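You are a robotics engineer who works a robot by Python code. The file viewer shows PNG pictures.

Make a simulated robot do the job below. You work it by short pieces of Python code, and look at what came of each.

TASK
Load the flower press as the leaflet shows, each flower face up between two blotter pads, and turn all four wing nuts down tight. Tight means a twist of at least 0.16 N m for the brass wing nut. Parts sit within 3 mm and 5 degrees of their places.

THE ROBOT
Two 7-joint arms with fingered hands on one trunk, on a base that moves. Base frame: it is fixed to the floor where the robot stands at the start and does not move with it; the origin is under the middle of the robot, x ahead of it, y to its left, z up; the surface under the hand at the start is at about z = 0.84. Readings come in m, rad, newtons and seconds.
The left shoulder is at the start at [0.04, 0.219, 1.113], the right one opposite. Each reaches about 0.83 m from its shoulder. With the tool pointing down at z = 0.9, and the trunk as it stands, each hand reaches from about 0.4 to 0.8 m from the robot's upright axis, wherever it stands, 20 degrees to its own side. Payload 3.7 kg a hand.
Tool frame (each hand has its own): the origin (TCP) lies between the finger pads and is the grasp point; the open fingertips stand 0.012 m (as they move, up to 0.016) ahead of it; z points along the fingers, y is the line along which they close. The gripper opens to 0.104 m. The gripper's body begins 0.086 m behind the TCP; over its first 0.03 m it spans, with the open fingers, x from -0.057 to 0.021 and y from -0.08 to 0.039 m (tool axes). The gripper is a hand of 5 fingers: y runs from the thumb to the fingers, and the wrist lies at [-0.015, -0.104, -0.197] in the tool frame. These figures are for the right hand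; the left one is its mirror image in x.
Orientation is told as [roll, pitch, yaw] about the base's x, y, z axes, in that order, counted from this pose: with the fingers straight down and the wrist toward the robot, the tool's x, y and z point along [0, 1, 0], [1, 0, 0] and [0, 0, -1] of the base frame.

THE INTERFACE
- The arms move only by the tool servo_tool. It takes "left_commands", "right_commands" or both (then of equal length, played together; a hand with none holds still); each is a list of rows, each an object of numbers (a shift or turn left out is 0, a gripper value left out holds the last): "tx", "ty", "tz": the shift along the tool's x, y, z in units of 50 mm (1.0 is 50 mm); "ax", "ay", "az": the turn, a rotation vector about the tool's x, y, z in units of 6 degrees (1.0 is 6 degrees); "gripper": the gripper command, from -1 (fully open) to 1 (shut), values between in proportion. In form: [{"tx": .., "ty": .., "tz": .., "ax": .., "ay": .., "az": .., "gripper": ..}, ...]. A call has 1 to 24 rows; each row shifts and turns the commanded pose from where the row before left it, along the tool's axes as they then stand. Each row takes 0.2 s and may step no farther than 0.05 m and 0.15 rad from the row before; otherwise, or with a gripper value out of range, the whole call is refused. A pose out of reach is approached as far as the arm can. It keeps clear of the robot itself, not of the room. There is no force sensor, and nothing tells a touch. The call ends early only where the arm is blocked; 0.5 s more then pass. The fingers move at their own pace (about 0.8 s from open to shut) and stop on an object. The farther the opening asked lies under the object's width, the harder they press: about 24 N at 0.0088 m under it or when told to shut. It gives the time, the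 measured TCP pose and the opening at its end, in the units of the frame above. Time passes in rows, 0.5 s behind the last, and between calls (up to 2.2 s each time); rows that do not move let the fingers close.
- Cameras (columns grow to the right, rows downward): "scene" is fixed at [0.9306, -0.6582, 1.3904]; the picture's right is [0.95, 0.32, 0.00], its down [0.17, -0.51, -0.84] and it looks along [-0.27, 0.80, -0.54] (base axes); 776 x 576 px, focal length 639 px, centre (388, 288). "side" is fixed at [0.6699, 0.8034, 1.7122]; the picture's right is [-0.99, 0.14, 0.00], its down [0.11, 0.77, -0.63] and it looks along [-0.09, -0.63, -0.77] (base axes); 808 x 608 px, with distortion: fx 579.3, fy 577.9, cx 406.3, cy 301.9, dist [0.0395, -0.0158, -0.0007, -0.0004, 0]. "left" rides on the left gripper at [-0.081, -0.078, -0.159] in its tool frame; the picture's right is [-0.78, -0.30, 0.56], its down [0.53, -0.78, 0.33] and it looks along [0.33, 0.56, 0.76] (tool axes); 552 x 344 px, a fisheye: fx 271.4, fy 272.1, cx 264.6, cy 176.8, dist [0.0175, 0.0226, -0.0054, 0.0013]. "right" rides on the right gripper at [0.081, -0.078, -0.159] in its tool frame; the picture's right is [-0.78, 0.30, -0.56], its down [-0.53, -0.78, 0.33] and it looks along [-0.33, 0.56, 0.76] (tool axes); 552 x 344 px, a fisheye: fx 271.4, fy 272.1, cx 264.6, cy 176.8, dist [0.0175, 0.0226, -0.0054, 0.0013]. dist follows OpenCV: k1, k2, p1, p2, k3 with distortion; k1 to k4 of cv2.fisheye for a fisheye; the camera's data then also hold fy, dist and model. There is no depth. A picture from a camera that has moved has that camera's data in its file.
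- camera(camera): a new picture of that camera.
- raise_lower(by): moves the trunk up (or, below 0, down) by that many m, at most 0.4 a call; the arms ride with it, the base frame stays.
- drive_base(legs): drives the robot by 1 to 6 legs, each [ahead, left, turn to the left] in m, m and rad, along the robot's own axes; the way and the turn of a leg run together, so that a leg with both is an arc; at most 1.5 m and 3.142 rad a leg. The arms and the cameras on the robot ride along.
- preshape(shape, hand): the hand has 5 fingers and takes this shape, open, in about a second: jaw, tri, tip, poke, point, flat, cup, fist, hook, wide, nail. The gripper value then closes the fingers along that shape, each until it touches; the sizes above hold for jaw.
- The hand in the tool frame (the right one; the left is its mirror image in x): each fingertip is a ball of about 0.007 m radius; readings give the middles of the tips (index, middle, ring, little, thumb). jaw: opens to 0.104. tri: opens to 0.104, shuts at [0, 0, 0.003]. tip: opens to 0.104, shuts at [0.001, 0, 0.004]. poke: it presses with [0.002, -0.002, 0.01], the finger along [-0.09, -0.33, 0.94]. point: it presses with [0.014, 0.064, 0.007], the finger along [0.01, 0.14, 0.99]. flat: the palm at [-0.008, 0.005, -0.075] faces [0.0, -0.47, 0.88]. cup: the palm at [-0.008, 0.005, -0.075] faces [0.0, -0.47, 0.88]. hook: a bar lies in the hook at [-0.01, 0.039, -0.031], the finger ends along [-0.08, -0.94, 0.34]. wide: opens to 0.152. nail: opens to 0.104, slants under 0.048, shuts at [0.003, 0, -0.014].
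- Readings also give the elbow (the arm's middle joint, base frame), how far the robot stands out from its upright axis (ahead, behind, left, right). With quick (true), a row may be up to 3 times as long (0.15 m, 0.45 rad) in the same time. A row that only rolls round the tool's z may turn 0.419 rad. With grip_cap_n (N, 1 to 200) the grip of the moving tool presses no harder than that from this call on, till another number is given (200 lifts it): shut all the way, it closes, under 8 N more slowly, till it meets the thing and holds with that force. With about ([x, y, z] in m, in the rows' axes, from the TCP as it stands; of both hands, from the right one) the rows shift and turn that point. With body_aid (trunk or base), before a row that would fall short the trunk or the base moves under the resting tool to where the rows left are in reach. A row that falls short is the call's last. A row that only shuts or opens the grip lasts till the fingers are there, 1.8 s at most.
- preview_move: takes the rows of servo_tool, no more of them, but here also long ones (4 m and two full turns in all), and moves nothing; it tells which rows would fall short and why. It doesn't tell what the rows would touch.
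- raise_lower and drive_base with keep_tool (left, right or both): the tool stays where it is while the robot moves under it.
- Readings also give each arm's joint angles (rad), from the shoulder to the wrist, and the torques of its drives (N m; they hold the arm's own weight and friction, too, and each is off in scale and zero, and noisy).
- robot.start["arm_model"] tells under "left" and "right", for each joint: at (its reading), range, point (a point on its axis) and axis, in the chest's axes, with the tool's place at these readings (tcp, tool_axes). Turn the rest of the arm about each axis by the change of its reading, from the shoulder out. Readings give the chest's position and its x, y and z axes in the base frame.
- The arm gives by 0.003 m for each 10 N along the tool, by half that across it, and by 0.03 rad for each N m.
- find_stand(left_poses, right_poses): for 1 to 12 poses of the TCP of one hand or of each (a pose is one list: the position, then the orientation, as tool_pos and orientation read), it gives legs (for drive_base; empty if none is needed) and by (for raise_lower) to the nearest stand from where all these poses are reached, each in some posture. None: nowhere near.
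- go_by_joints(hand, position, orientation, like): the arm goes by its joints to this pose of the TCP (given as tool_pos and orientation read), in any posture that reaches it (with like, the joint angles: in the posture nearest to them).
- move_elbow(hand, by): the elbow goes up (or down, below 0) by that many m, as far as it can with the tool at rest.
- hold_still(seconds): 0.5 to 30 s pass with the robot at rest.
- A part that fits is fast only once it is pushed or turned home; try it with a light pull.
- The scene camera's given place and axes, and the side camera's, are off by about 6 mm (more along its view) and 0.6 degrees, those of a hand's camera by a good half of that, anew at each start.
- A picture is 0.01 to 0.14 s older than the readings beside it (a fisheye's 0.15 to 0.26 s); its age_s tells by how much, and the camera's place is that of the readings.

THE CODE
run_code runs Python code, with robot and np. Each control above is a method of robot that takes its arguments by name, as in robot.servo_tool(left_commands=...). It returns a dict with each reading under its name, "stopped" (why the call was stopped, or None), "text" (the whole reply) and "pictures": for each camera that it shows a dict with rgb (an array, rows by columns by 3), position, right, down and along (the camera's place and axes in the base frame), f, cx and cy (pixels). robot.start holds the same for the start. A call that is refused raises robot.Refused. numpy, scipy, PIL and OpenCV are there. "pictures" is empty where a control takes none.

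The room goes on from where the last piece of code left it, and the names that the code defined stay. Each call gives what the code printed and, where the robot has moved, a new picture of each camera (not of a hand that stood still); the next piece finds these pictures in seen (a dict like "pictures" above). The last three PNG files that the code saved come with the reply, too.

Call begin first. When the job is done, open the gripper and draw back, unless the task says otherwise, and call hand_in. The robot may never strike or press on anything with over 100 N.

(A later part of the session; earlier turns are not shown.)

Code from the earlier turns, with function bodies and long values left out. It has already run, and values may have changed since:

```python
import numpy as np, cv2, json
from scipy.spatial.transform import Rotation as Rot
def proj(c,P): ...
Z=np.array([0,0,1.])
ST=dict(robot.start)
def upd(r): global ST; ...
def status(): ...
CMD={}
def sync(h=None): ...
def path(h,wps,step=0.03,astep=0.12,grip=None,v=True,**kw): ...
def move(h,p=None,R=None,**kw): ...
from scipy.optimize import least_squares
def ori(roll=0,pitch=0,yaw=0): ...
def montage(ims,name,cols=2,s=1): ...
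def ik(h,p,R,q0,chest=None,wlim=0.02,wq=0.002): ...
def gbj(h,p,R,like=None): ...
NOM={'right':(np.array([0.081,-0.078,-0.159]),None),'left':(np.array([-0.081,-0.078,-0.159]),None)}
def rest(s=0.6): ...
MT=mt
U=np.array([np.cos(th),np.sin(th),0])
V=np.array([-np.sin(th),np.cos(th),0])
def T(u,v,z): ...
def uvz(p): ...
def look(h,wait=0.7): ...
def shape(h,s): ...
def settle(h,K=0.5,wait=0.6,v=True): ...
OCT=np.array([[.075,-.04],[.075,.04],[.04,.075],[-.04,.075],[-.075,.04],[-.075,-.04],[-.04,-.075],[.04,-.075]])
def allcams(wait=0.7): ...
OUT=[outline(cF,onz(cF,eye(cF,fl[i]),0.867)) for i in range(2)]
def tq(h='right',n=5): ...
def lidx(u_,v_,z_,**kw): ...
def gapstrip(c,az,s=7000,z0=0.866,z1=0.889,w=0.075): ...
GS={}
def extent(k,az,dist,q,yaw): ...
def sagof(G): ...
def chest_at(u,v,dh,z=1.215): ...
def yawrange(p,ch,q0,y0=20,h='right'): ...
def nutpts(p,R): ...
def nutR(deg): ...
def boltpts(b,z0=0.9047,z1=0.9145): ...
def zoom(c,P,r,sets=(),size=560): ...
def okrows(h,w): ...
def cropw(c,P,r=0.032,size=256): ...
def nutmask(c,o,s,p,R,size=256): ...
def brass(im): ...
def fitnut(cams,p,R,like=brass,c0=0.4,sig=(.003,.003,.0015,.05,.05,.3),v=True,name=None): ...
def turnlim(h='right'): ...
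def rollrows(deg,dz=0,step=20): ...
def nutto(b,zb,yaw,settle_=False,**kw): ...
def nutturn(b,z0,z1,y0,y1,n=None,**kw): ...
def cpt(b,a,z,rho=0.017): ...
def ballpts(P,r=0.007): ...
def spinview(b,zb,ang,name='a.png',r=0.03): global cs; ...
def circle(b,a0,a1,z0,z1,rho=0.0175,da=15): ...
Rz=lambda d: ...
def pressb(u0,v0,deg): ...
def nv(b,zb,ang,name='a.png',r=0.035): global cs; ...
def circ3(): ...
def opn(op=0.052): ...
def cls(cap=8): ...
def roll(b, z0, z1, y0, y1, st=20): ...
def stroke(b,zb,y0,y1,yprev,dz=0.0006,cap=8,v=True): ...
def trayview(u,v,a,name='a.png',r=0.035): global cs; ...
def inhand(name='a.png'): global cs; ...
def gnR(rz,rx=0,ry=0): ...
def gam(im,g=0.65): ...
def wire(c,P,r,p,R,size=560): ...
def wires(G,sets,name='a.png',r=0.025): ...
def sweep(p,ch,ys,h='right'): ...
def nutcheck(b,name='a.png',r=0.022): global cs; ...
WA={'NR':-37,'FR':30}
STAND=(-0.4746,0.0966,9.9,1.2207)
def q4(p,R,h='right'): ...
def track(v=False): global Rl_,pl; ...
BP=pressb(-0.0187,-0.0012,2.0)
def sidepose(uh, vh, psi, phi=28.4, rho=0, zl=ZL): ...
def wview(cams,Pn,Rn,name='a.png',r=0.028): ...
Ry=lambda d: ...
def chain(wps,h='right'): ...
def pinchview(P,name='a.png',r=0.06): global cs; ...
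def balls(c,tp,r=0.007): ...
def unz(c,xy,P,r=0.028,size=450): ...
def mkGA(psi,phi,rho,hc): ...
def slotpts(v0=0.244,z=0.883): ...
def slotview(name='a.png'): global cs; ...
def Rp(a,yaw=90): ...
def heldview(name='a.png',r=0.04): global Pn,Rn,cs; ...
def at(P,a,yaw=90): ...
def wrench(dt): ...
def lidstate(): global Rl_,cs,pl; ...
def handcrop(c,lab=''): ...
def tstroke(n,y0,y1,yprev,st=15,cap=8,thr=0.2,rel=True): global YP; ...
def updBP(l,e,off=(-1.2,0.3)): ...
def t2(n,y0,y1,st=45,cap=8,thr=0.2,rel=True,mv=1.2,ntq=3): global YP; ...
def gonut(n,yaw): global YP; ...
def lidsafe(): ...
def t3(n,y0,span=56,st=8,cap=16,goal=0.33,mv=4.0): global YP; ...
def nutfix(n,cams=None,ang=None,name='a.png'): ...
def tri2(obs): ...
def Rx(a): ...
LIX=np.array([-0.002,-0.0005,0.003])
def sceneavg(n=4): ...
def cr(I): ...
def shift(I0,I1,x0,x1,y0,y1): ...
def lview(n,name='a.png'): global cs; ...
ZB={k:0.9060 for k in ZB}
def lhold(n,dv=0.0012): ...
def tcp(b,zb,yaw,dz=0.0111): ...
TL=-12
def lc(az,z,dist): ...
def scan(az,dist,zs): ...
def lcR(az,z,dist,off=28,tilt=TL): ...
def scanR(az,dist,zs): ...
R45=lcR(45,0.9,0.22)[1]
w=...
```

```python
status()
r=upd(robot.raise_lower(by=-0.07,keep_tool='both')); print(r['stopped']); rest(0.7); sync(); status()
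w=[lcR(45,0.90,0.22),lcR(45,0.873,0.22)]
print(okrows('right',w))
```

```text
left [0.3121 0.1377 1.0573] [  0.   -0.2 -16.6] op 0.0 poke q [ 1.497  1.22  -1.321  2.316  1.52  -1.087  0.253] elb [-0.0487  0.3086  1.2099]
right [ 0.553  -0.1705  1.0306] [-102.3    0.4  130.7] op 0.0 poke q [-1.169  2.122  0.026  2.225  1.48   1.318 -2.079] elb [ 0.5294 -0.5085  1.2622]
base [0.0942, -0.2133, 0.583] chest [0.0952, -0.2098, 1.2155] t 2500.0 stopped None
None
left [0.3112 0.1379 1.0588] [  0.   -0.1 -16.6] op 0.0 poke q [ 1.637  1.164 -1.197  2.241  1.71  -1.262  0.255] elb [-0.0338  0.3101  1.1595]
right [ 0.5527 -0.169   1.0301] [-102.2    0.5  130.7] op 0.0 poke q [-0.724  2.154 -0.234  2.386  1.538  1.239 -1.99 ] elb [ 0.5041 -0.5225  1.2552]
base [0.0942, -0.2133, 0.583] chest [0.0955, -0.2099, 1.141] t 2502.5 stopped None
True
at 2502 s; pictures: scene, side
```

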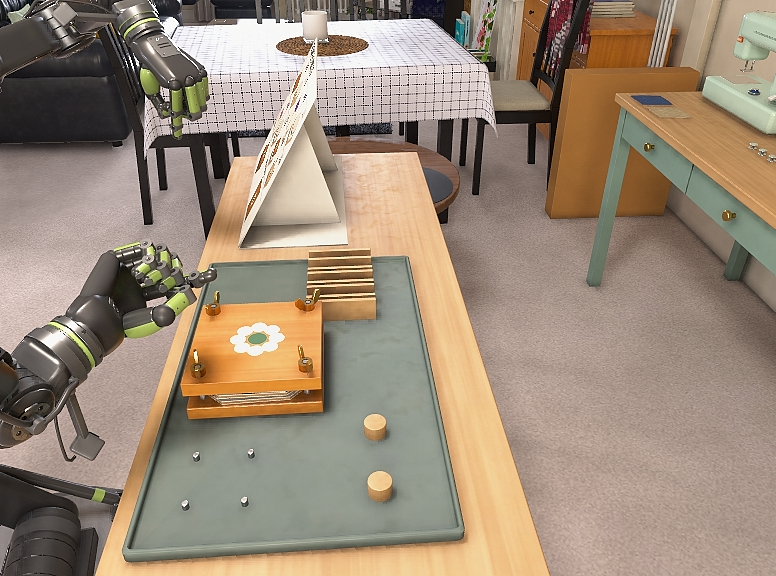

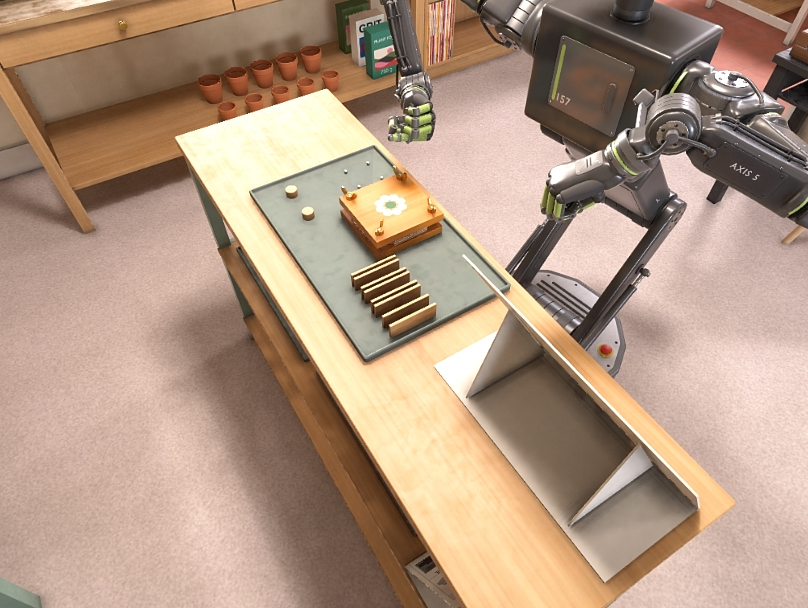

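```python
if path('right',[lcR(45,0.895,0.22)],step=0.01):
    settle('right',0.7); scanR(45,0.22,[0.882,0.8805,0.875,0.8735]); print(ST['right_joint angles'])
    move('right',*lcR(45,0.915,0.22),step=0.01)
    montage([gapstrip(c,45,z0=0.864,z1=0.891,w=0.115,s=7000) for c in GS[45]],'a.png',cols=1)
    print(okrows('right',[lcR(66,0.915,0.35),lcR(66,0.875,0.35)]),okrows('right',[lcR(22,0.915,0.2),lcR(22,0.875,0.2)]))
```

```text
right at [ 0.5435 -0.1683  1.0051] err mm [1.  0.2 1.4] deg [-0.24  0.19 -0.38] op 0.0
right est [ -44.4  -42.  1005. ] err uvz [ 1.2 -0.9  1.2] [-0.16  0.3  -0.34]
[-1.068, 2.082, -0.019, 2.306, 1.482, 1.265, -2.096]
right at [ 0.5419 -0.1692  1.0223] err mm [-0.6 -0.7 -1.4] deg [ 0.27 -0.05  0.02] op 0.0
right hand would fall short: row 2, 3 (row 2: joint 4 at its end (1 is at the shoulder); short by 0.015 m and 0.209 rad; another posture of the arm reaches the last pose; with body_aid the robot looks for a place from which the rows are in reach)
right fingertips at the last pose, as now bent (base 
True False
at 2511 s; pictures: scene, right, side, a.png
```

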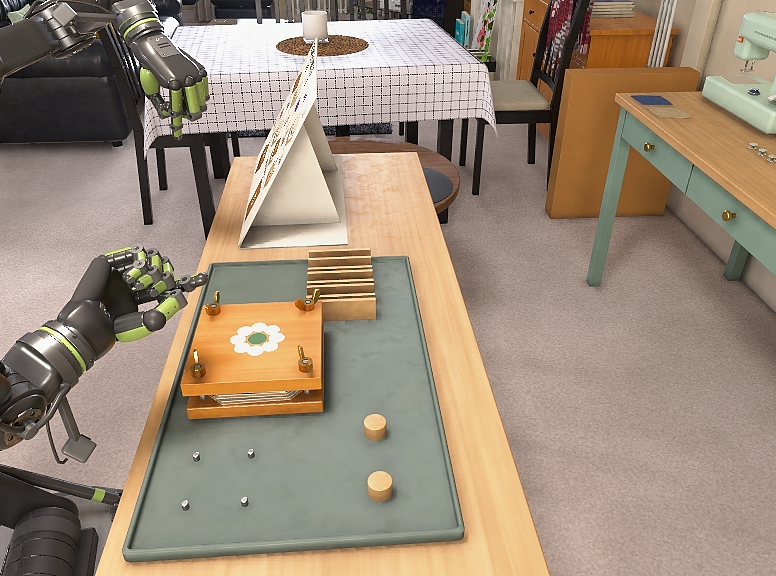

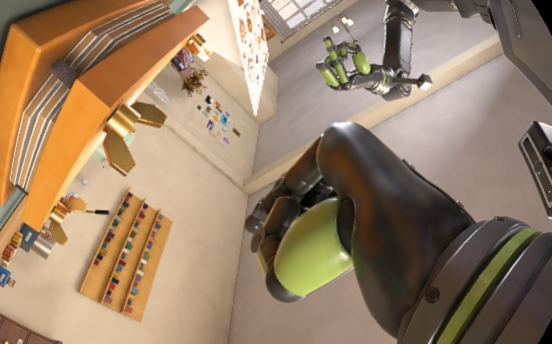

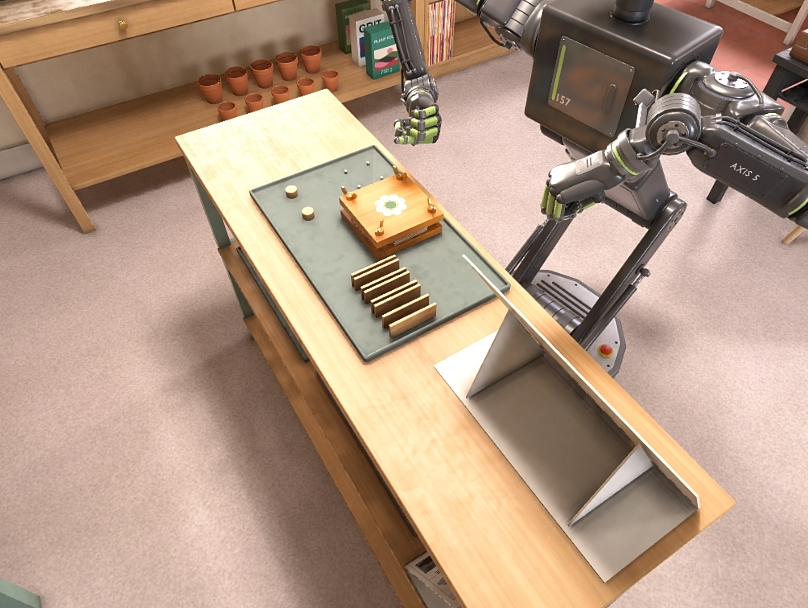

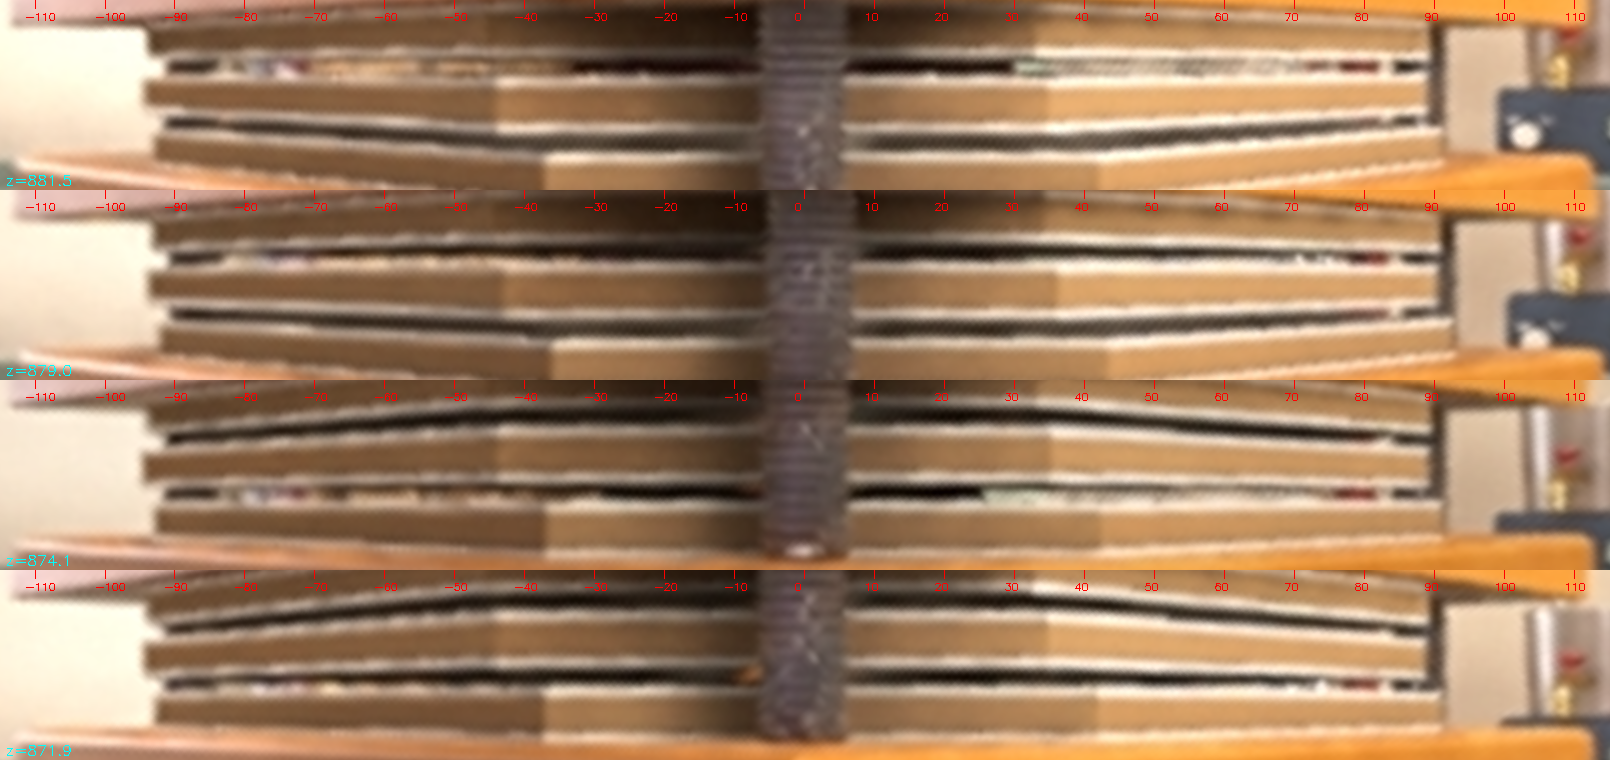

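```python
print((OCT*1e3).round(1))
OBS=[ # camera, az, bolts, pink, purple, pads(3,2,1): corner readings
 (GS[45][0],45,[-87.2,-0.25,87.7],(-33,30),None,[[-93.8,-45.3,32.7,89.0],[-94.3,-44,34.7,89.0],[-92.6,-37.2,42.2,91.0]]),
 (GS[45][2],45,[-87.6,-0.1,87.8],None,(-29,25.5),None),
 (GS[-45][2],-45,[-86.8,1.5,87.7],(-32.8,30.8),None,[[-91.2,-40.5,38.3,92.3],[-91,-39,41,92.5],[-90.3,-33.5,45.2,91.7]]),
 (GS[-45][4],-45,[-87.7,0.6,87.6],None,(-30,27.3),None),
 (GS[0][1],0,[-91.7,91.5,-46.5,46.5],(-34,29.3),None,[[62],[-70,63.3],[-63,68.7]]),
 (GS[0][3],0,[-91.9,91.2,-47,46],None,(-28.5,26.5),None),
 (GS[-22][0],-22,[-57.6,97.7,-68.3],(-33.5,29.3),None,[[-85,-20,90],[-84,-17.7,89.7],[-80.3,-10,92.5]]),
 (GS[-22][2],-22,[-57.9,97.5],None,(-30,25),None),
 (GS[-56][0],-56,[-91.5,26],(-33.5,None),None,[[-13.5,55.7,89.3],[-88.3,-12,57.5,88.5],[-86.5,-8,60.3,87.5]]),
 (GS[-56][2],-56,[-91,25.7],None,(-29,None),None)]
BOLT=np.array([[62,62],[62,-62],[-62,62],[-62,-62.]])
def R2(a): a=np.radians(a); return np.array([[np.cos(a),-np.sin(a)],[np.sin(a),np.cos(a)]])
def stackfit(OBS):
    def f(y):
        r=[]; Ls=y[:15].reshape(5,3); sb=y[15]; pp_=y[16:19]; ps=y[19]
        for i,(c,az,bo,pk,pu,pd) in enumerate(OBS):
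            dl,ep,dd=y[20+3*i:23+3*i]; t=np.array([np.cos(np.radians(az)),np.sin(np.radians(az))]); rr=np.array([t[1],-t[0]]); cp=uvz(c['position'])[:2]*1e3
            def X(Q,vis=False):
                W=Q@R2(pp_[2]).T+pp_[:2]-(cp+dl*rr+dd*t); x=cp@rr-(cp@t)*(W@rr)/(W@t)+ep
                return (x,W@t) if vis else x
            xb=X(BOLT); r+=[(xb[np.argmin(abs(xb-o))]-o)/0.35 for o in bo]; r+=[dl/1.5,ep/1.5,dd/1.5]
            for k,o in((1,pk),(0,pu)):
                if o:
                    x=X(np.array(OUT[k])*1e3@R2(Ls[3+k,2]).T+Ls[3+k,:2])
                    if o[0] is not None: r.append((x.min()+sb-o[0])/0.5)
                    if o[1] is not None: r.append((x.max()-sb-o[1])/0.5)
            if pd:
                for k in range(3):
                    x,dp=X(OCT*1e3*(1+ps)@R2(Ls[k,2]).T+Ls[k,:2],True); x=x[dp<-(cp@t)+8+30]
                    r+=[(x[np.argmin(abs(x-o))]-o)/0.5 for o in pd[k]]
        return np.r_[r,Ls[3:,2]/3,pp_/[1.5,1.5,0.7],sb/1,ps/0.01]
    s=least_squares(f,np.zeros(20+3*len(OBS)),loss='soft_l1'); C=np.linalg.inv(s.jac.T@s.jac); sd=np.sqrt(np.diag(C))
    for k,n in enumerate(['pad3','pad2','pad1','purple','pink']): print(n,s.x[3*k:3*k+3].round(1),'|%.1f|'%np.hypot(*s.x[3*k:3*k+2]),'+-',sd[3*k:3*k+3].round(2))
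    print('bias',s.x[15:20].round(2),'rms',np.sqrt((s.fun**2).mean()).round(2),'max',abs(s.fun).max().round(1))
stackfit(OBS)
```

```text
[[ 75. -40.]
 [ 75.  40.]
 [ 40.  75.]
 [-40.  75.]
 [-75.  40.]
 [-75. -40.]
 [-40. -75.]
 [ 40. -75.]]
pad3 [-1.6  1.6 -1.2] |2.3| +- [0.22 0.22 0.16]
pad2 [-1.7  1.7 -0.3] |2.4| +- [0.21 0.25 0.18]
pad1 [-0.7 -0.2  1.6] |0.8| +- [0.22 0.24 0.18]
purple [0.3 1.5 2.2] |1.5| +- [0.38 0.28 1.85]
pink [-0.2  2.4 -0.5] |2.4| +- [0.39 0.26 2.09]
bias [ 0.57  0.2  -0.2   0.12 -0.  ] rms 0.43 max 1.3
at 2511 s; pictures: none, as the robot has not moved
```

```python
w=[(T(0.0,-0.07,1.07),R45),(T(0.07,-0.13,1.12),R45)]
if okrows('right',w) and path('right',w):
    r=upd(robot.raise_lower(by=0.075,keep_tool='both')); print(r['stopped']); rest(0.7); sync()
    w=[(T(0.03,-0.22,1.10),ori(0,0,30)),(T(0.0,-0.25,1.14),ori(0,0,30))]
    if okrows('right',w): path('right',w)
status()
```

```text
right at [ 0.6835 -0.2047  1.1202] err mm [-0.4 -0.8  0.2] deg [ 0.31 -0.1   0.13] op 0.0
None
right at [ 0.6672 -0.3423  1.1418] err mm [-0.4 -0.4  1.8] deg [-0.29 -0.    0.3 ] op 0.0
left [0.311  0.1377 1.058 ] [  0.   -0.1 -16.6] op 0.0 poke q [ 1.464  1.216 -1.299  2.316  1.508 -1.091  0.251] elb [-0.0486  0.3068  1.2105]
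right [ 0.6672 -0.3423  1.1418] [-0.2  0.2 53.8] op 0.0 poke q [ 0.218  2.143 -0.291  1.878  2.309 -0.764 -0.354] elb [ 0.3828 -0.6053  1.3841]
base [0.0942, -0.2133, 0.583] chest [0.095, -0.2103, 1.2182] t 2520.0 stopped None
at 2520 s; pictures: scene, right, side
```

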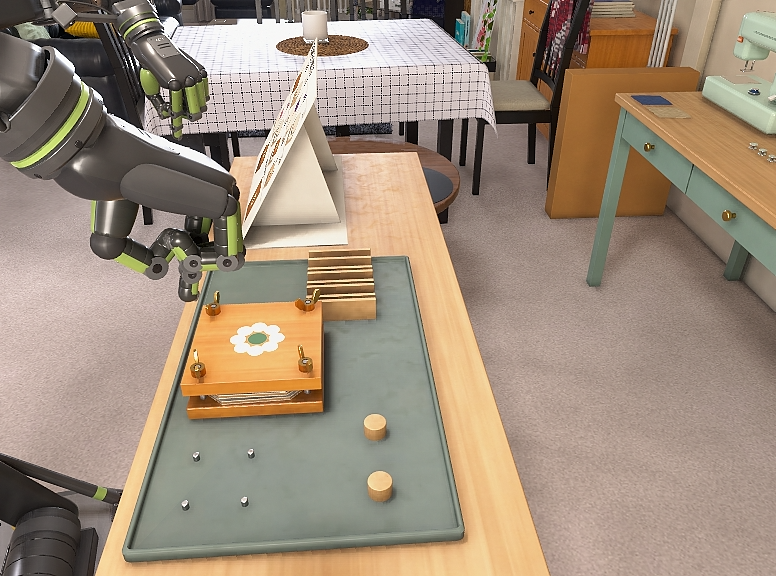

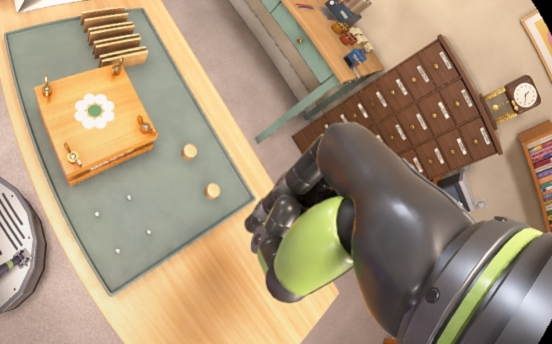

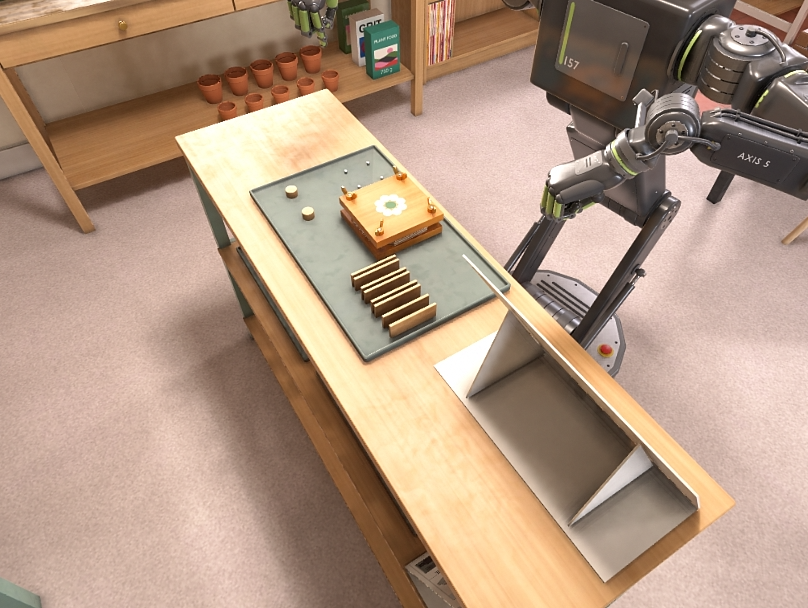

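```python
RLp=ori(0,0,-70)@Rx(-25); sync('left')
w=[(T(-0.09,0.24,1.01),RLp),(T(-0.015,0.11,0.95)-RLp@LIX,RLp),(T(-0.015,0.105,0.915)-RLp@LIX,RLp)]
if okrows('left',w+[(T(-0.01,0.08,0.897)-RLp@LIX,RLp)]):
    path('left',w); settle('left',0.7); lidx(-0.013,0.097,0.897,step=0.005); settle('left',0.6); lidx(-0.013,0.093,0.897,step=0.002); settle('left',0.4)
    I0=sceneavg(); cs=allcams(0); tl0=tq('left',3)[0]
    tp=cs[0]['te'][0]+cs[0]['te'][1]@np.array(ST['left_fingertips'])[0]; print(uvz(tp)*1e3)
    montage([gam(zoom(c,T(-0.012,0.085,0.897),0.05,[tp[None]]),0.85) for c in cs[:3]]+[cv2.resize(np.uint8(I0[290:430,175:335]),None,fx=3.5,fy=3.5,interpolation=cv2.INTER_CUBIC)],'a.png')
```

```text
left at [ 0.513  -0.0203  0.9179] err mm [-0.2  0.1 -0. ] deg [-0.15 -0.07  0.01] op 0.0
left est [-13.7 106.9 917.9] err uvz [-0.3  0.5 -0. ] [-0.09 -0.01  0.03]
left est [-10.5  97.8 900.9] err uvz [ 0.9 -0.6  1. ] [-0.11 -0.02  0.01]
left est [-11.4  94.7 899.4] err uvz [-0.   0.2 -0.6] [-0.12  0.04  0.06]
[-13.4639  92.5284 896.8056]
at 2530 s; pictures: scene, left, side, a.png
```

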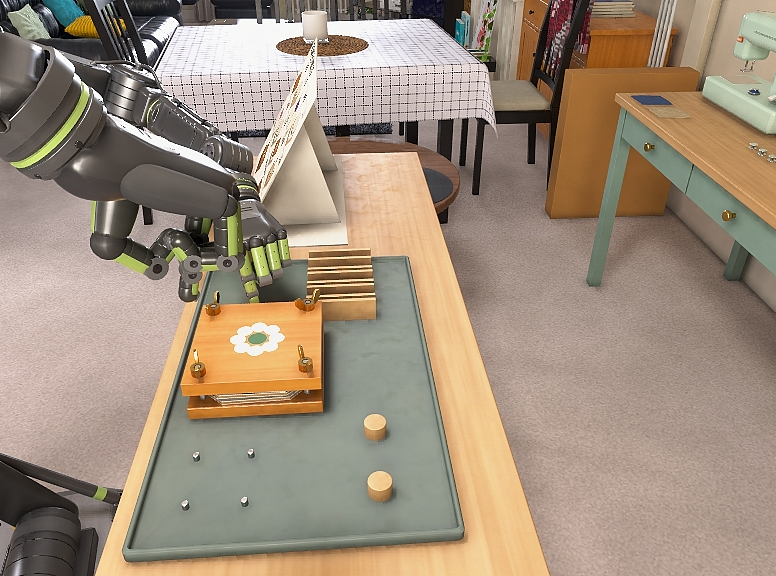

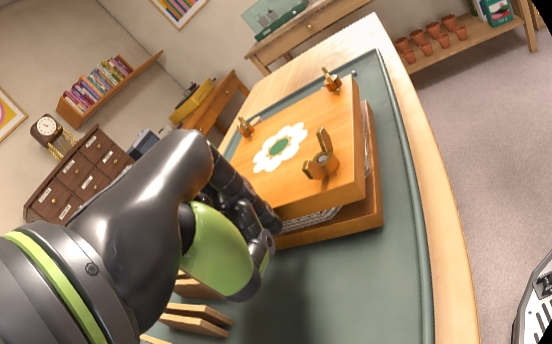

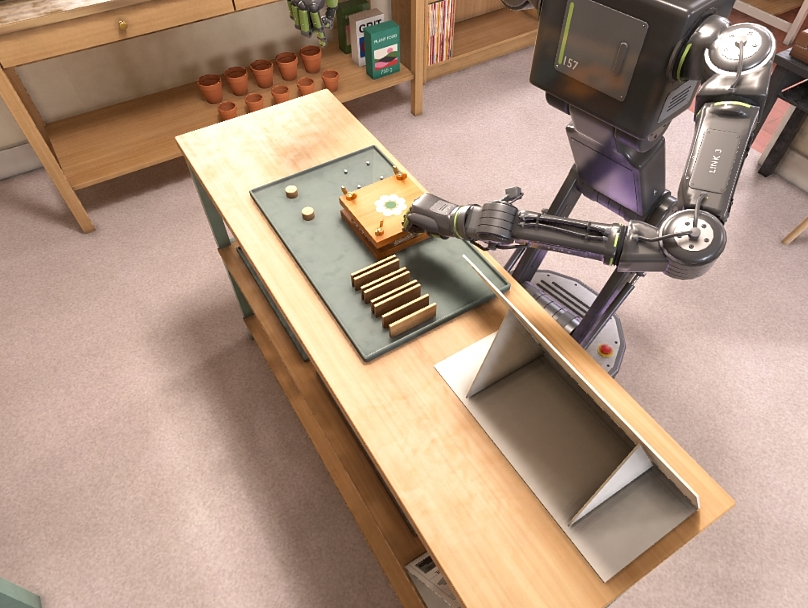

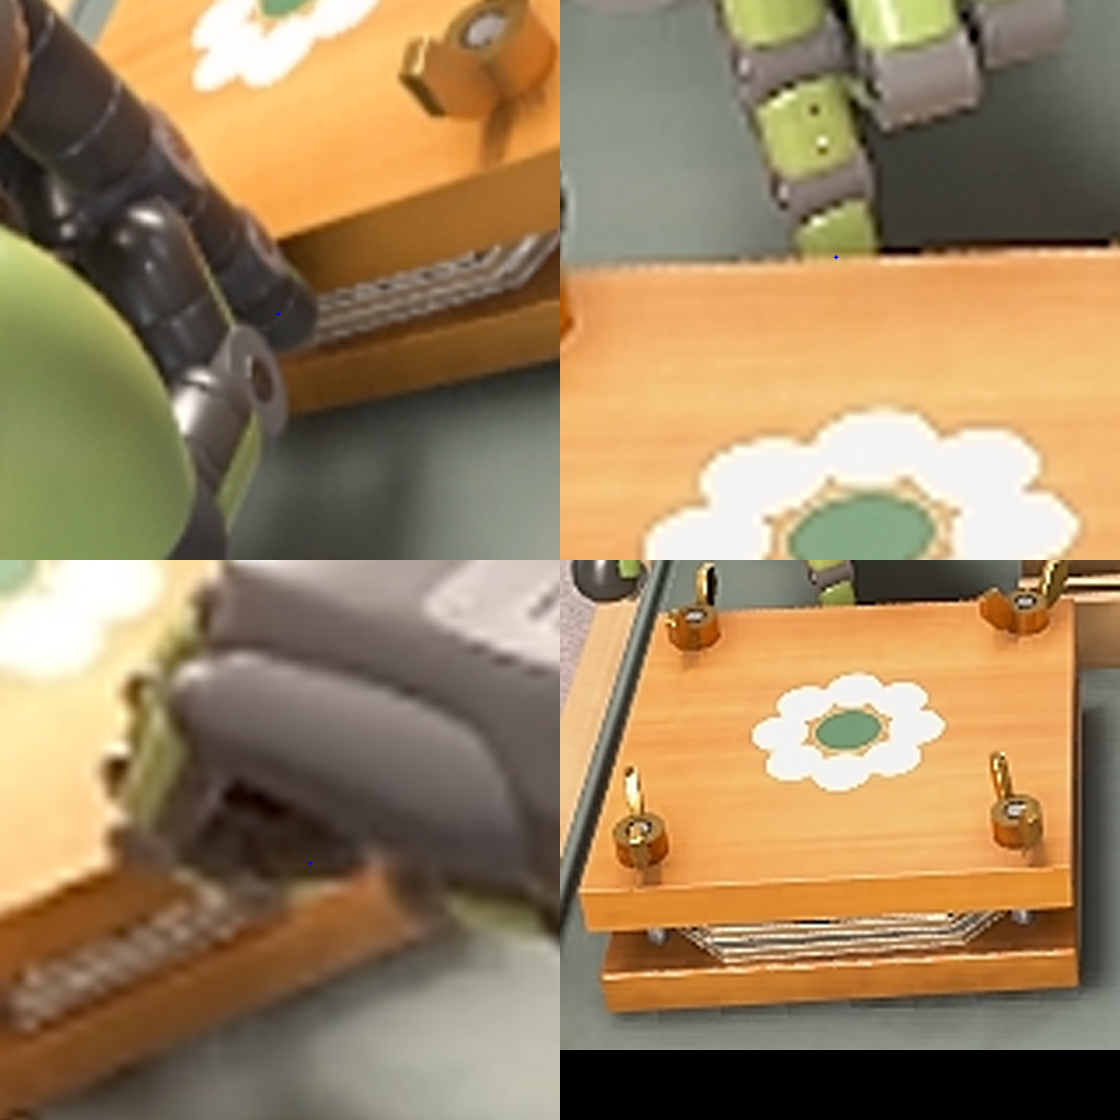

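```python
scn=cs[1]
def mm(dpx,P):
    J=np.c_[(proj(scn,P+U*1e-3)-proj(scn,P))[0],(proj(scn,P+V*1e-3)-proj(scn,P))[0]]; return np.linalg.solve(J,dpx)
def moved(I1):
    lid=mm(shift(I0,I1,226,290,319,360),T(0,0,0.905))
    b1=mm(shift(I0,I1,312,330,397,417),T(0.08,-0.08,0.857)); b2=mm(shift(I0,I1,184,200,404,422),T(-0.08,-0.08,0.857))
    return lid,(b1+b2)/2,b1-b2
vv=0.093; uu=-0.013
for k in range(14):
    st_=0.0015 if k<2 else 0.0008; vv-=st_; uu+=0.3*st_
    lidx(uu,vv,0.897,step=0.001); I1=sceneavg(2); lid,bs,db=moved(I1)
    print(round(vv*1e3,1),'lid',lid.round(2),'base',bs.round(2),'rel',(lid-bs).round(2),'tip',(np.array(ST['left_fingertips'])[0]*1e3).round(1),(np.array(ST['left_joint torques'])-tl0).round(1))
    if (lid-bs)[1]<-1.7 or bs[1]<-1.0: break
lidx(uu,vv+0.008,0.897,step=0.002); I1=sceneavg(3); print(moved(I1))
def cr(I): return cv2.resize(np.uint8(np.clip(I[370:425,175:335],0,255)),None,fx=8,fy=8,interpolation=cv2.INTER_CUBIC)
montage([cr(I0),cr(I1),cr(128+3*(I1*I0.mean()/I1.mean()-I0))],'a.png',cols=1)
```

```text
91.5 lid [-0.  0.] base [-0.01  0.  ] rel [ 0.01 -0.  ] tip [-2.6  0.2  2.8] [-0.2 -0.2 -0.1 -0.  -0.   0.   0. ]
90.0 lid [-0.1   0.25] base [-0.   -0.02] rel [-0.09  0.28] tip [-2.6  0.2  2.8] [ 0.1 -0.  -0.1  0.1  0.   0.1  0. ]
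89.2 lid [-0.02 -0.08] base [ 0.01 -0.06] rel [-0.03 -0.02] tip [-2.8  0.3  3.1] [ 0.  -0.1 -0.1  0.2 -0.   0.   0. ]
88.4 lid [ 0.09 -0.33] base [ 0.04 -0.12] rel [ 0.05 -0.21] tip [-3.8 -0.7  2.2] [ 0.1 -0.4  0.2 -0.1 -0.   0.1  0. ]
87.6 lid [ 0.41 -1.71] base [ 0.27 -0.48] rel [ 0.14 -1.23] tip [-2.1  0.9  2.7] [-0.  -0.5  0.4  0.3  0.   0.1  0. ]
86.8 lid [ 0.48 -1.88] base [ 0.3  -0.39] rel [ 0.18 -1.49] tip [-1.4  0.2  2.6] [-0.2 -0.   0.2  0.5  0.1  0.   0. ]
86.0 lid [ 0.5 -1.9] base [ 0.33 -0.34] rel [ 0.17 -1.56] tip [-2.2  1.1  3.1] [-0.7 -2.  -0.3  0.5  0.2  0.1  0. ]
85.2 lid [ 0.49 -1.92] base [ 0.09 -0.31] rel [ 0.4  -1.61] tip [-2.5 -1.8  1.9] [-0.4 -1.5 -0.4  0.9  0.2  0.1  0.1]
84.4 lid [ 0.42 -1.96] base [ 0.16 -0.4 ] rel [ 0.26 -1.55] tip [-3.2 -1.7  2.4] [-0.5 -1.9 -0.   0.2  0.1  0.3  0. ]
83.6 lid [ 0.46 -1.98] base [ 0.29 -0.51] rel [ 0.17 -1.47] tip [-2.8 -3.   0.8] [ 0.9 -1.2  0.4  0.2  0.1  0.4  0. ]
82.8 lid [ 0.5  -1.98] base [ 0.48 -0.38] rel [ 0.02 -1.61] tip [-2.4 -4.4 -0.2] [-0.1 -1.3 -0.2  0.3  0.1  0.1  0.1]
82.0 lid [ 0.49 -2.02] base [ 0.2  -0.33] rel [ 0.28 -1.69] tip [-4.2 -5.9  0.1] [-0.3 -0.8 -0.   0.4  0.1  0.   0. ]
81.2 lid [ 1.06 -3.3 ] base [ 1.04 -1.41] rel [ 0.02 -1.89] tip [-2.7 -0.8  2.3] [ 0.5 -2.4  0.4  2.   0.3  0.6  0.1]
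(array([ 2.4084, -7.4578]), array([-2.6515, -2.9009]), array([ 7.3121, -6.9843]))
at 2556 s; pictures: scene, left, side, a.png
```

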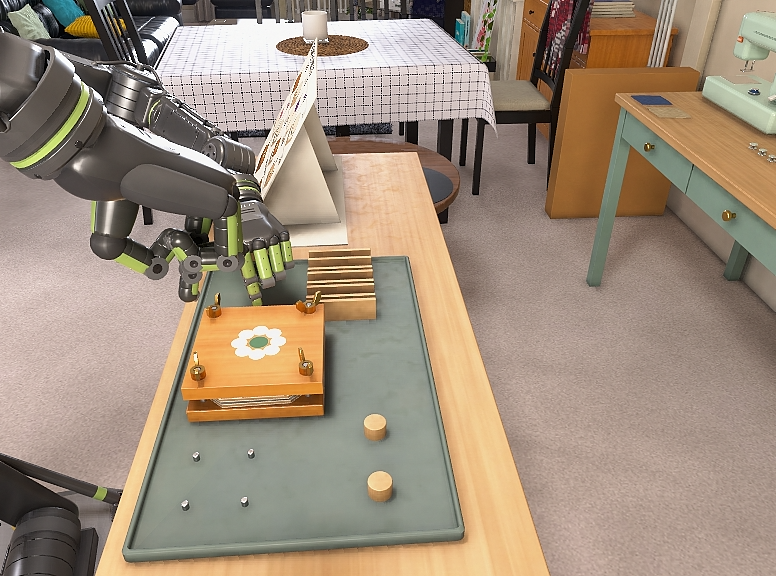

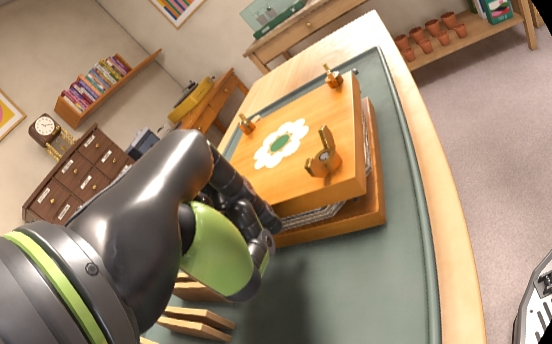

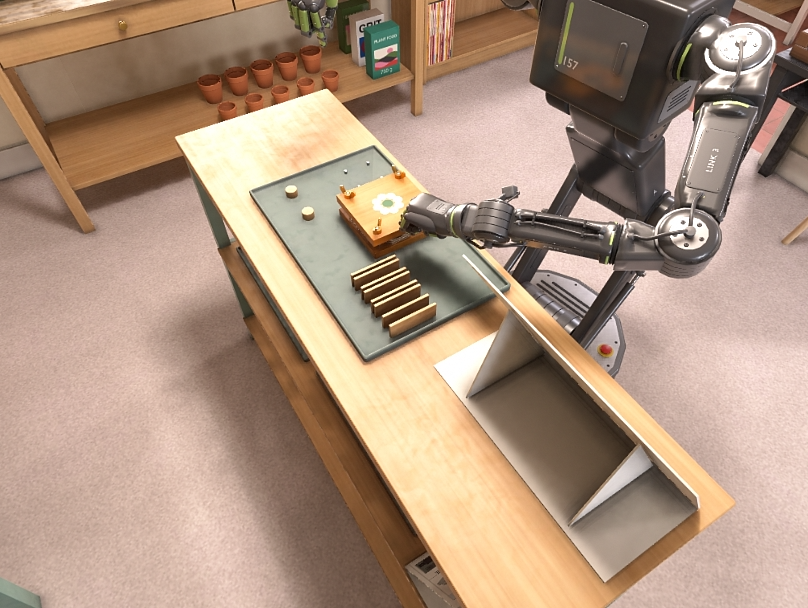

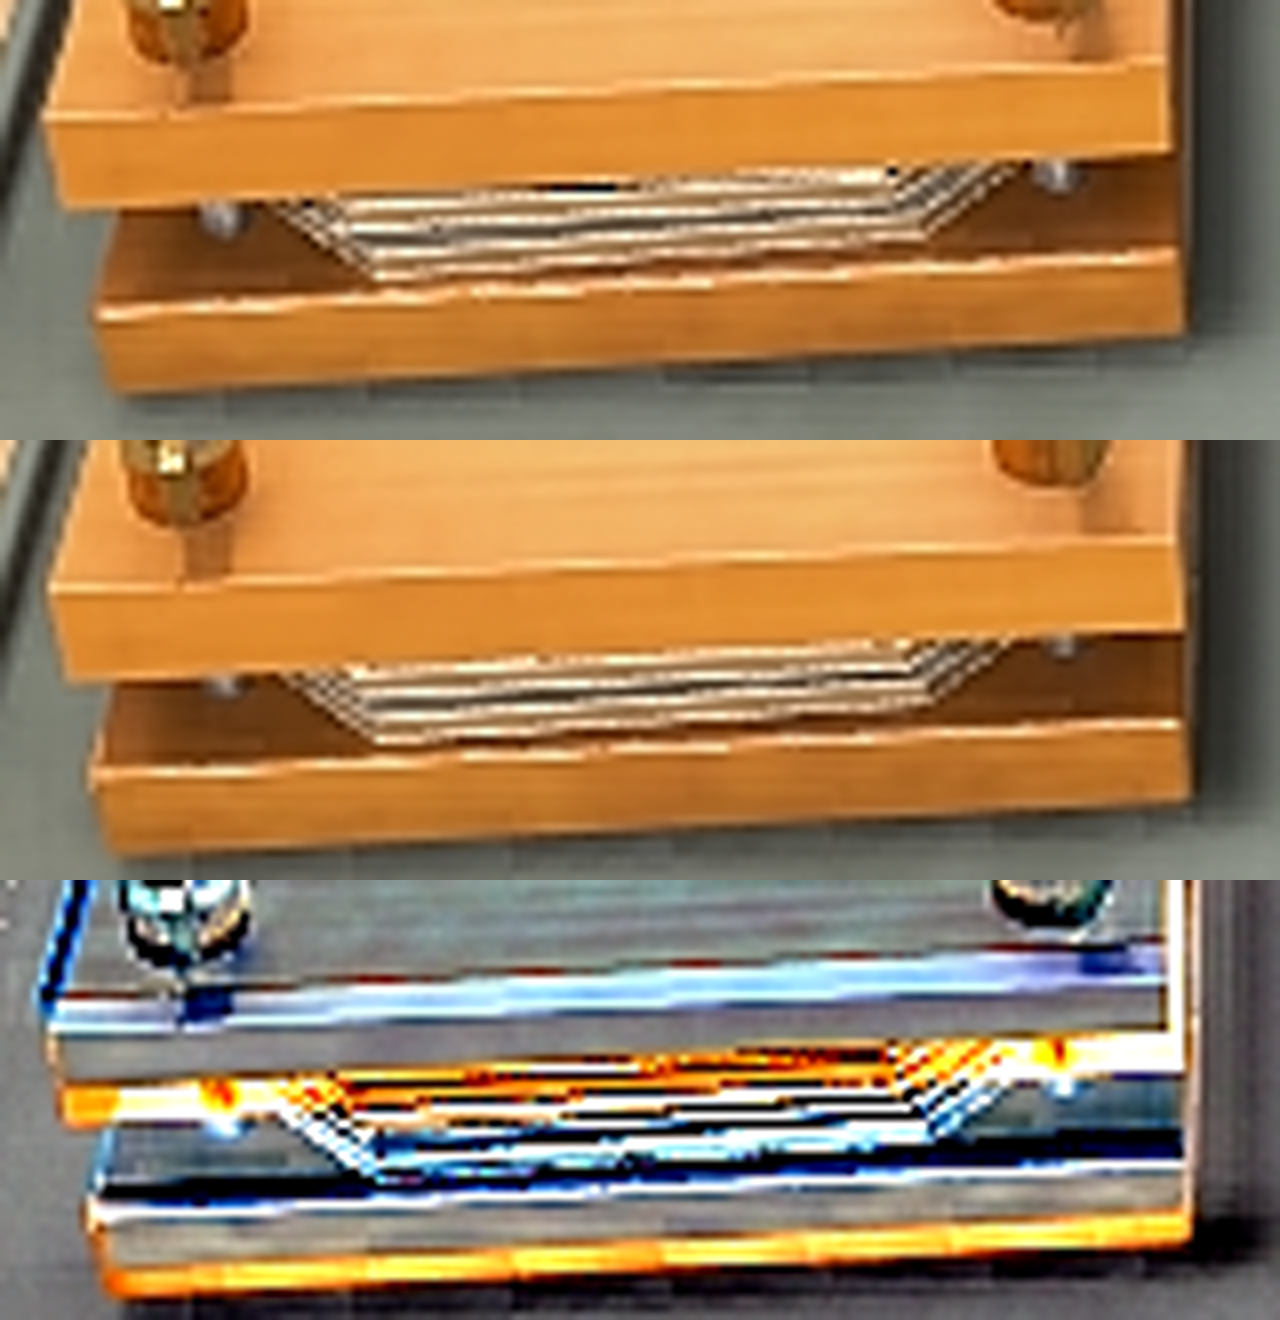

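```python
w=[(T(-0.012,0.10,0.90)-RLp@LIX,RLp),(T(-0.015,0.11,0.96)-RLp@LIX,RLp),(T(-0.09,0.24,1.02),RLp),(T(-0.135,0.33,1.05),ori(0,0,-40))]
if okrows('left',w): path('left',w)
shape('right','tri'); opn(); sync('right')
w=[(T(-0.02,-0.12,1.02),ori(0,0,60)),(T(-0.05,0.0,0.97),ori(0,0,100))]
if okrows('right',w):
    path('right',w); YP=100
    l,e=lidstate(); l,e=lidstate(); print(l,e); updBP(l,e,off=(-0.3,0.7))
    WA.update(FR=112+e[2],NR=103.7+e[2],NL=75.5+e[2],FL=38.8+e[2])
    if gonut('NL',158):
        cs=allcams(); wview(cs,T(*BP['NL'],ZB['NL']),nutR(WA['NL']),r=0.026); print(BP['NL'],WA)
```

```text
left at [0.3134 0.1364 1.0497] err mm [ 0.9  0.3 -0.3] deg [0.43 0.05 0.11] op 0.0
tri 0.0963 [ 0.0081  0.0553  0.0038 -0.0093  0.053   0.0053 -0.0251 -0.0071 -0.056  -0.0356 -0.0075 -0.0623  0.0005 -0.0567  0.003 ]
right at [ 0.5229 -0.1306  0.9703] err mm [0.8 2.  0.3] deg [-0.33  0.19 -0.26] op 0.0514
[  2.2583  -6.549  895.868 ] [-0.5685  0.368  -0.2612]
right hand would fall short: row 4, 5, 6 (row 4: joint 1, 2 at its end (1 is at the shoulder); short by 0.007 m and 0.105 rad; another posture of the arm reaches the last pose; with body_aid the robot looks for a place from which the rows are in reach)
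right fingertips at the last pose, as now bent
at 2566 s; pictures: scene, right, left, side
```

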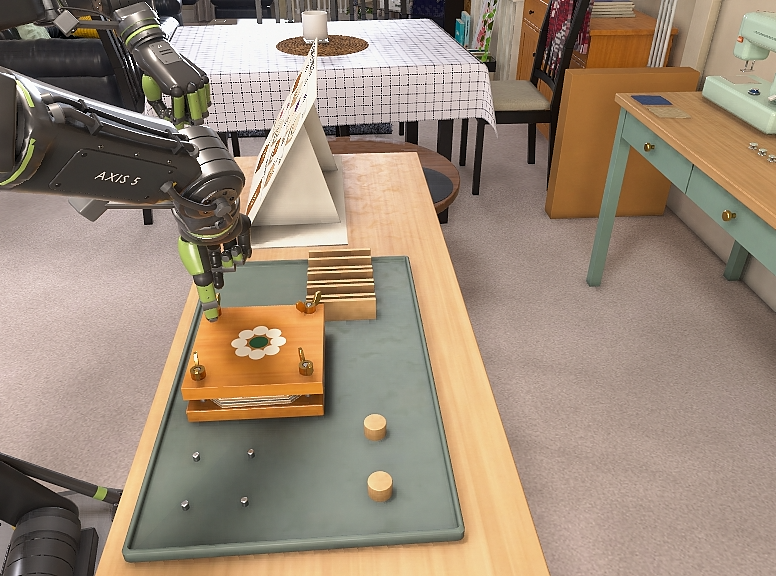

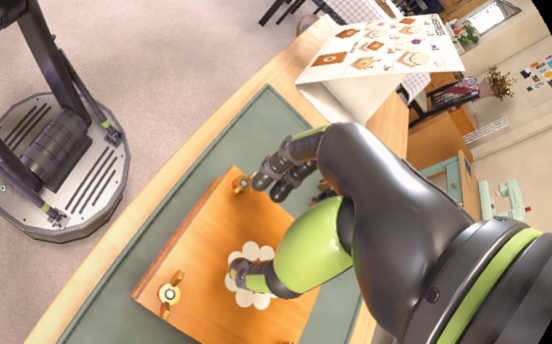

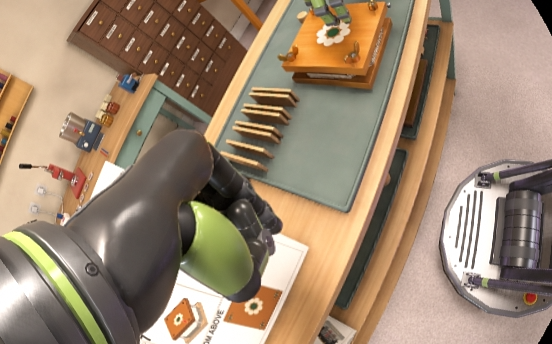

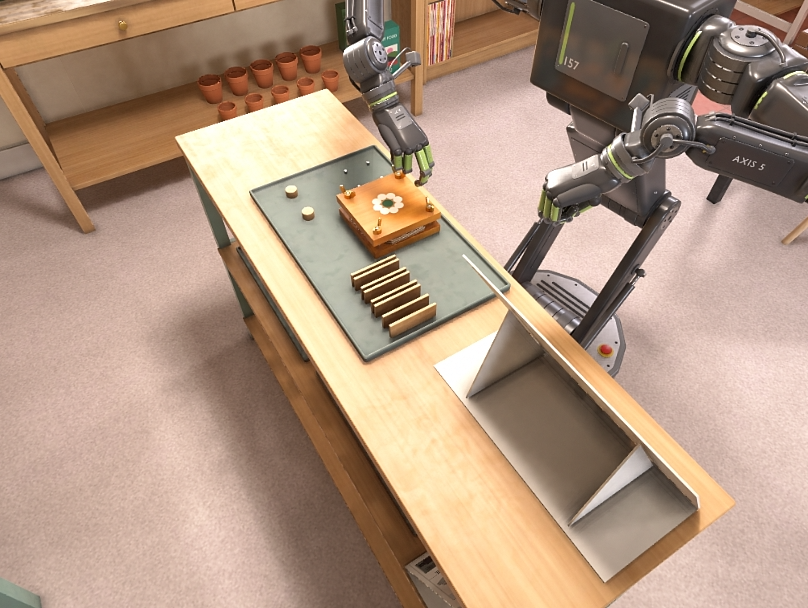

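```python
status()
w=[(T(-0.03,-0.05,1.04),ori(0,0,80)),(T(-0.02,-0.15,1.08),ori(0,0,60))]
if okrows('right',w):
    path('right',w); print(ST['right_joint angles'])
    q,e_,a_=ik('right',*w[-1],np.array([1.3,1.2,-1.2,2.0,1.5,-1.1,0.0]),chest_at(*STAND)); print(q.round(2),e_,a_)
```

```text
left [0.3128 0.1372 1.0497] [  0.3   0.1 -16.4] op 0.0 poke q [ 1.457  1.206 -1.321  2.323  1.468 -1.08   0.276] elb [-0.0426  0.3068  1.2078]
right [ 0.5229 -0.1306  0.9703] [  0.3   0.2 123.2] op 0.0514 tri q [-1.066  2.255  0.735  1.92   2.424 -0.675 -1.166] elb [ 0.54   -0.4643  1.3062]
base [0.0942, -0.2133, 0.583] chest [0.0957, -0.2098, 1.2179] t 2565.5 stopped None
right at [ 0.6118 -0.2578  1.081 ] err mm [2.4 0.4 1. ] deg [ 0.    0.   -0.42] op 0.0515
[-0.187, 1.878, 0.187, 1.976, 2.173, -0.871, -0.559]
[ 1.13  1.47 -0.91  1.99  1.85 -1.19 -0.38] 2.5466287963413184e-06 6.86281424359529e-06
at 2568 s; pictures: scene, right, side
```

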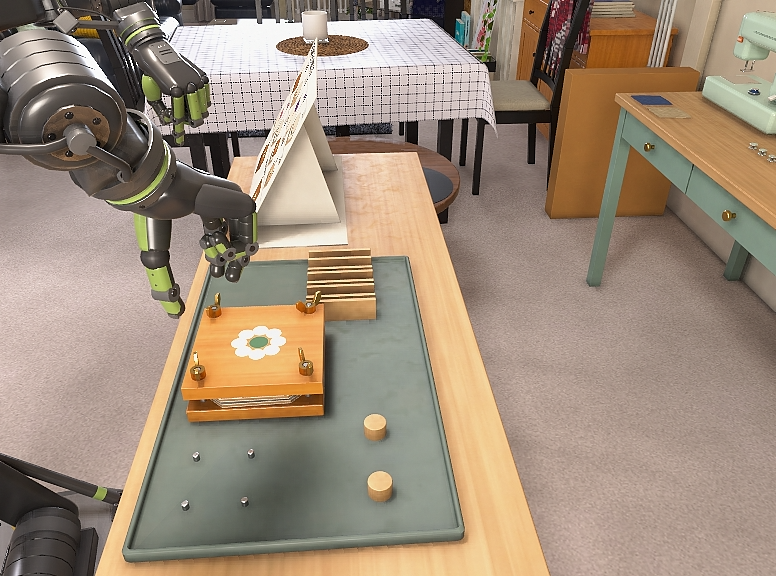

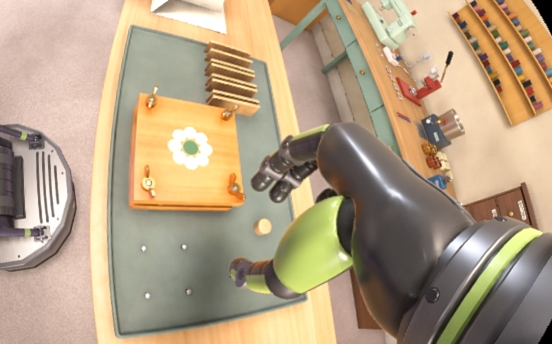

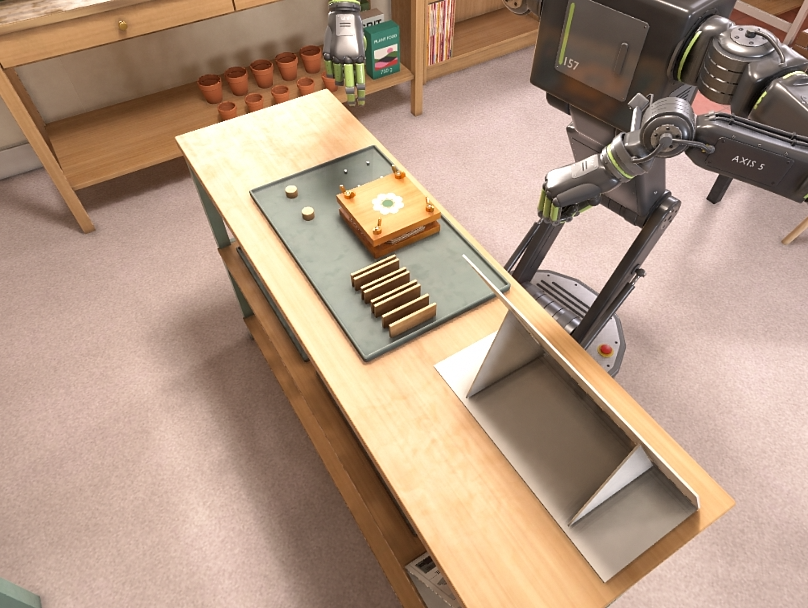

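```python
r=gbj('right',*w[-1],like=q); print(r['stopped'],ST['right_joint angles']); rest(0.5); sync('right')
w=[(T(-0.05,0.0,0.98),ori(0,0,100))]
if okrows('right',w):
    path('right',w); YP=100; print(ST['right_joint angles'])
    if gonut('NL',158):
        cs=allcams(); wview(cs,T(*BP['NL'],ZB['NL']),nutR(WA['NL']),r=0.026); print(BP['NL'],WA)
```

```text
None [0.803, 1.447, -0.572, 1.991, 1.82, -1.216, -0.377]
right at [ 0.5232 -0.1311  0.9786] err mm [ 1.1  1.5 -1.4] deg [-0.22 -0.08  0.2 ] op 0.0515
[0.855, 0.915, -0.785, 1.925, 1.674, -1.4, -0.756]
right est [-60.2  57.5 917.2] err uvz [-0.4  1.1  0.1] [-0.07  0.01 -0.06]
[-0.0598  0.0564] {'NR': np.float64(103.43875352949196), 'FR': np.float64(111.73875352949196), 'FL': np.float64(38.538753529491956), 'NL': np.float64(75.23875352949196)}
at 2581 s; pictures: scene, right, side, a.png
```

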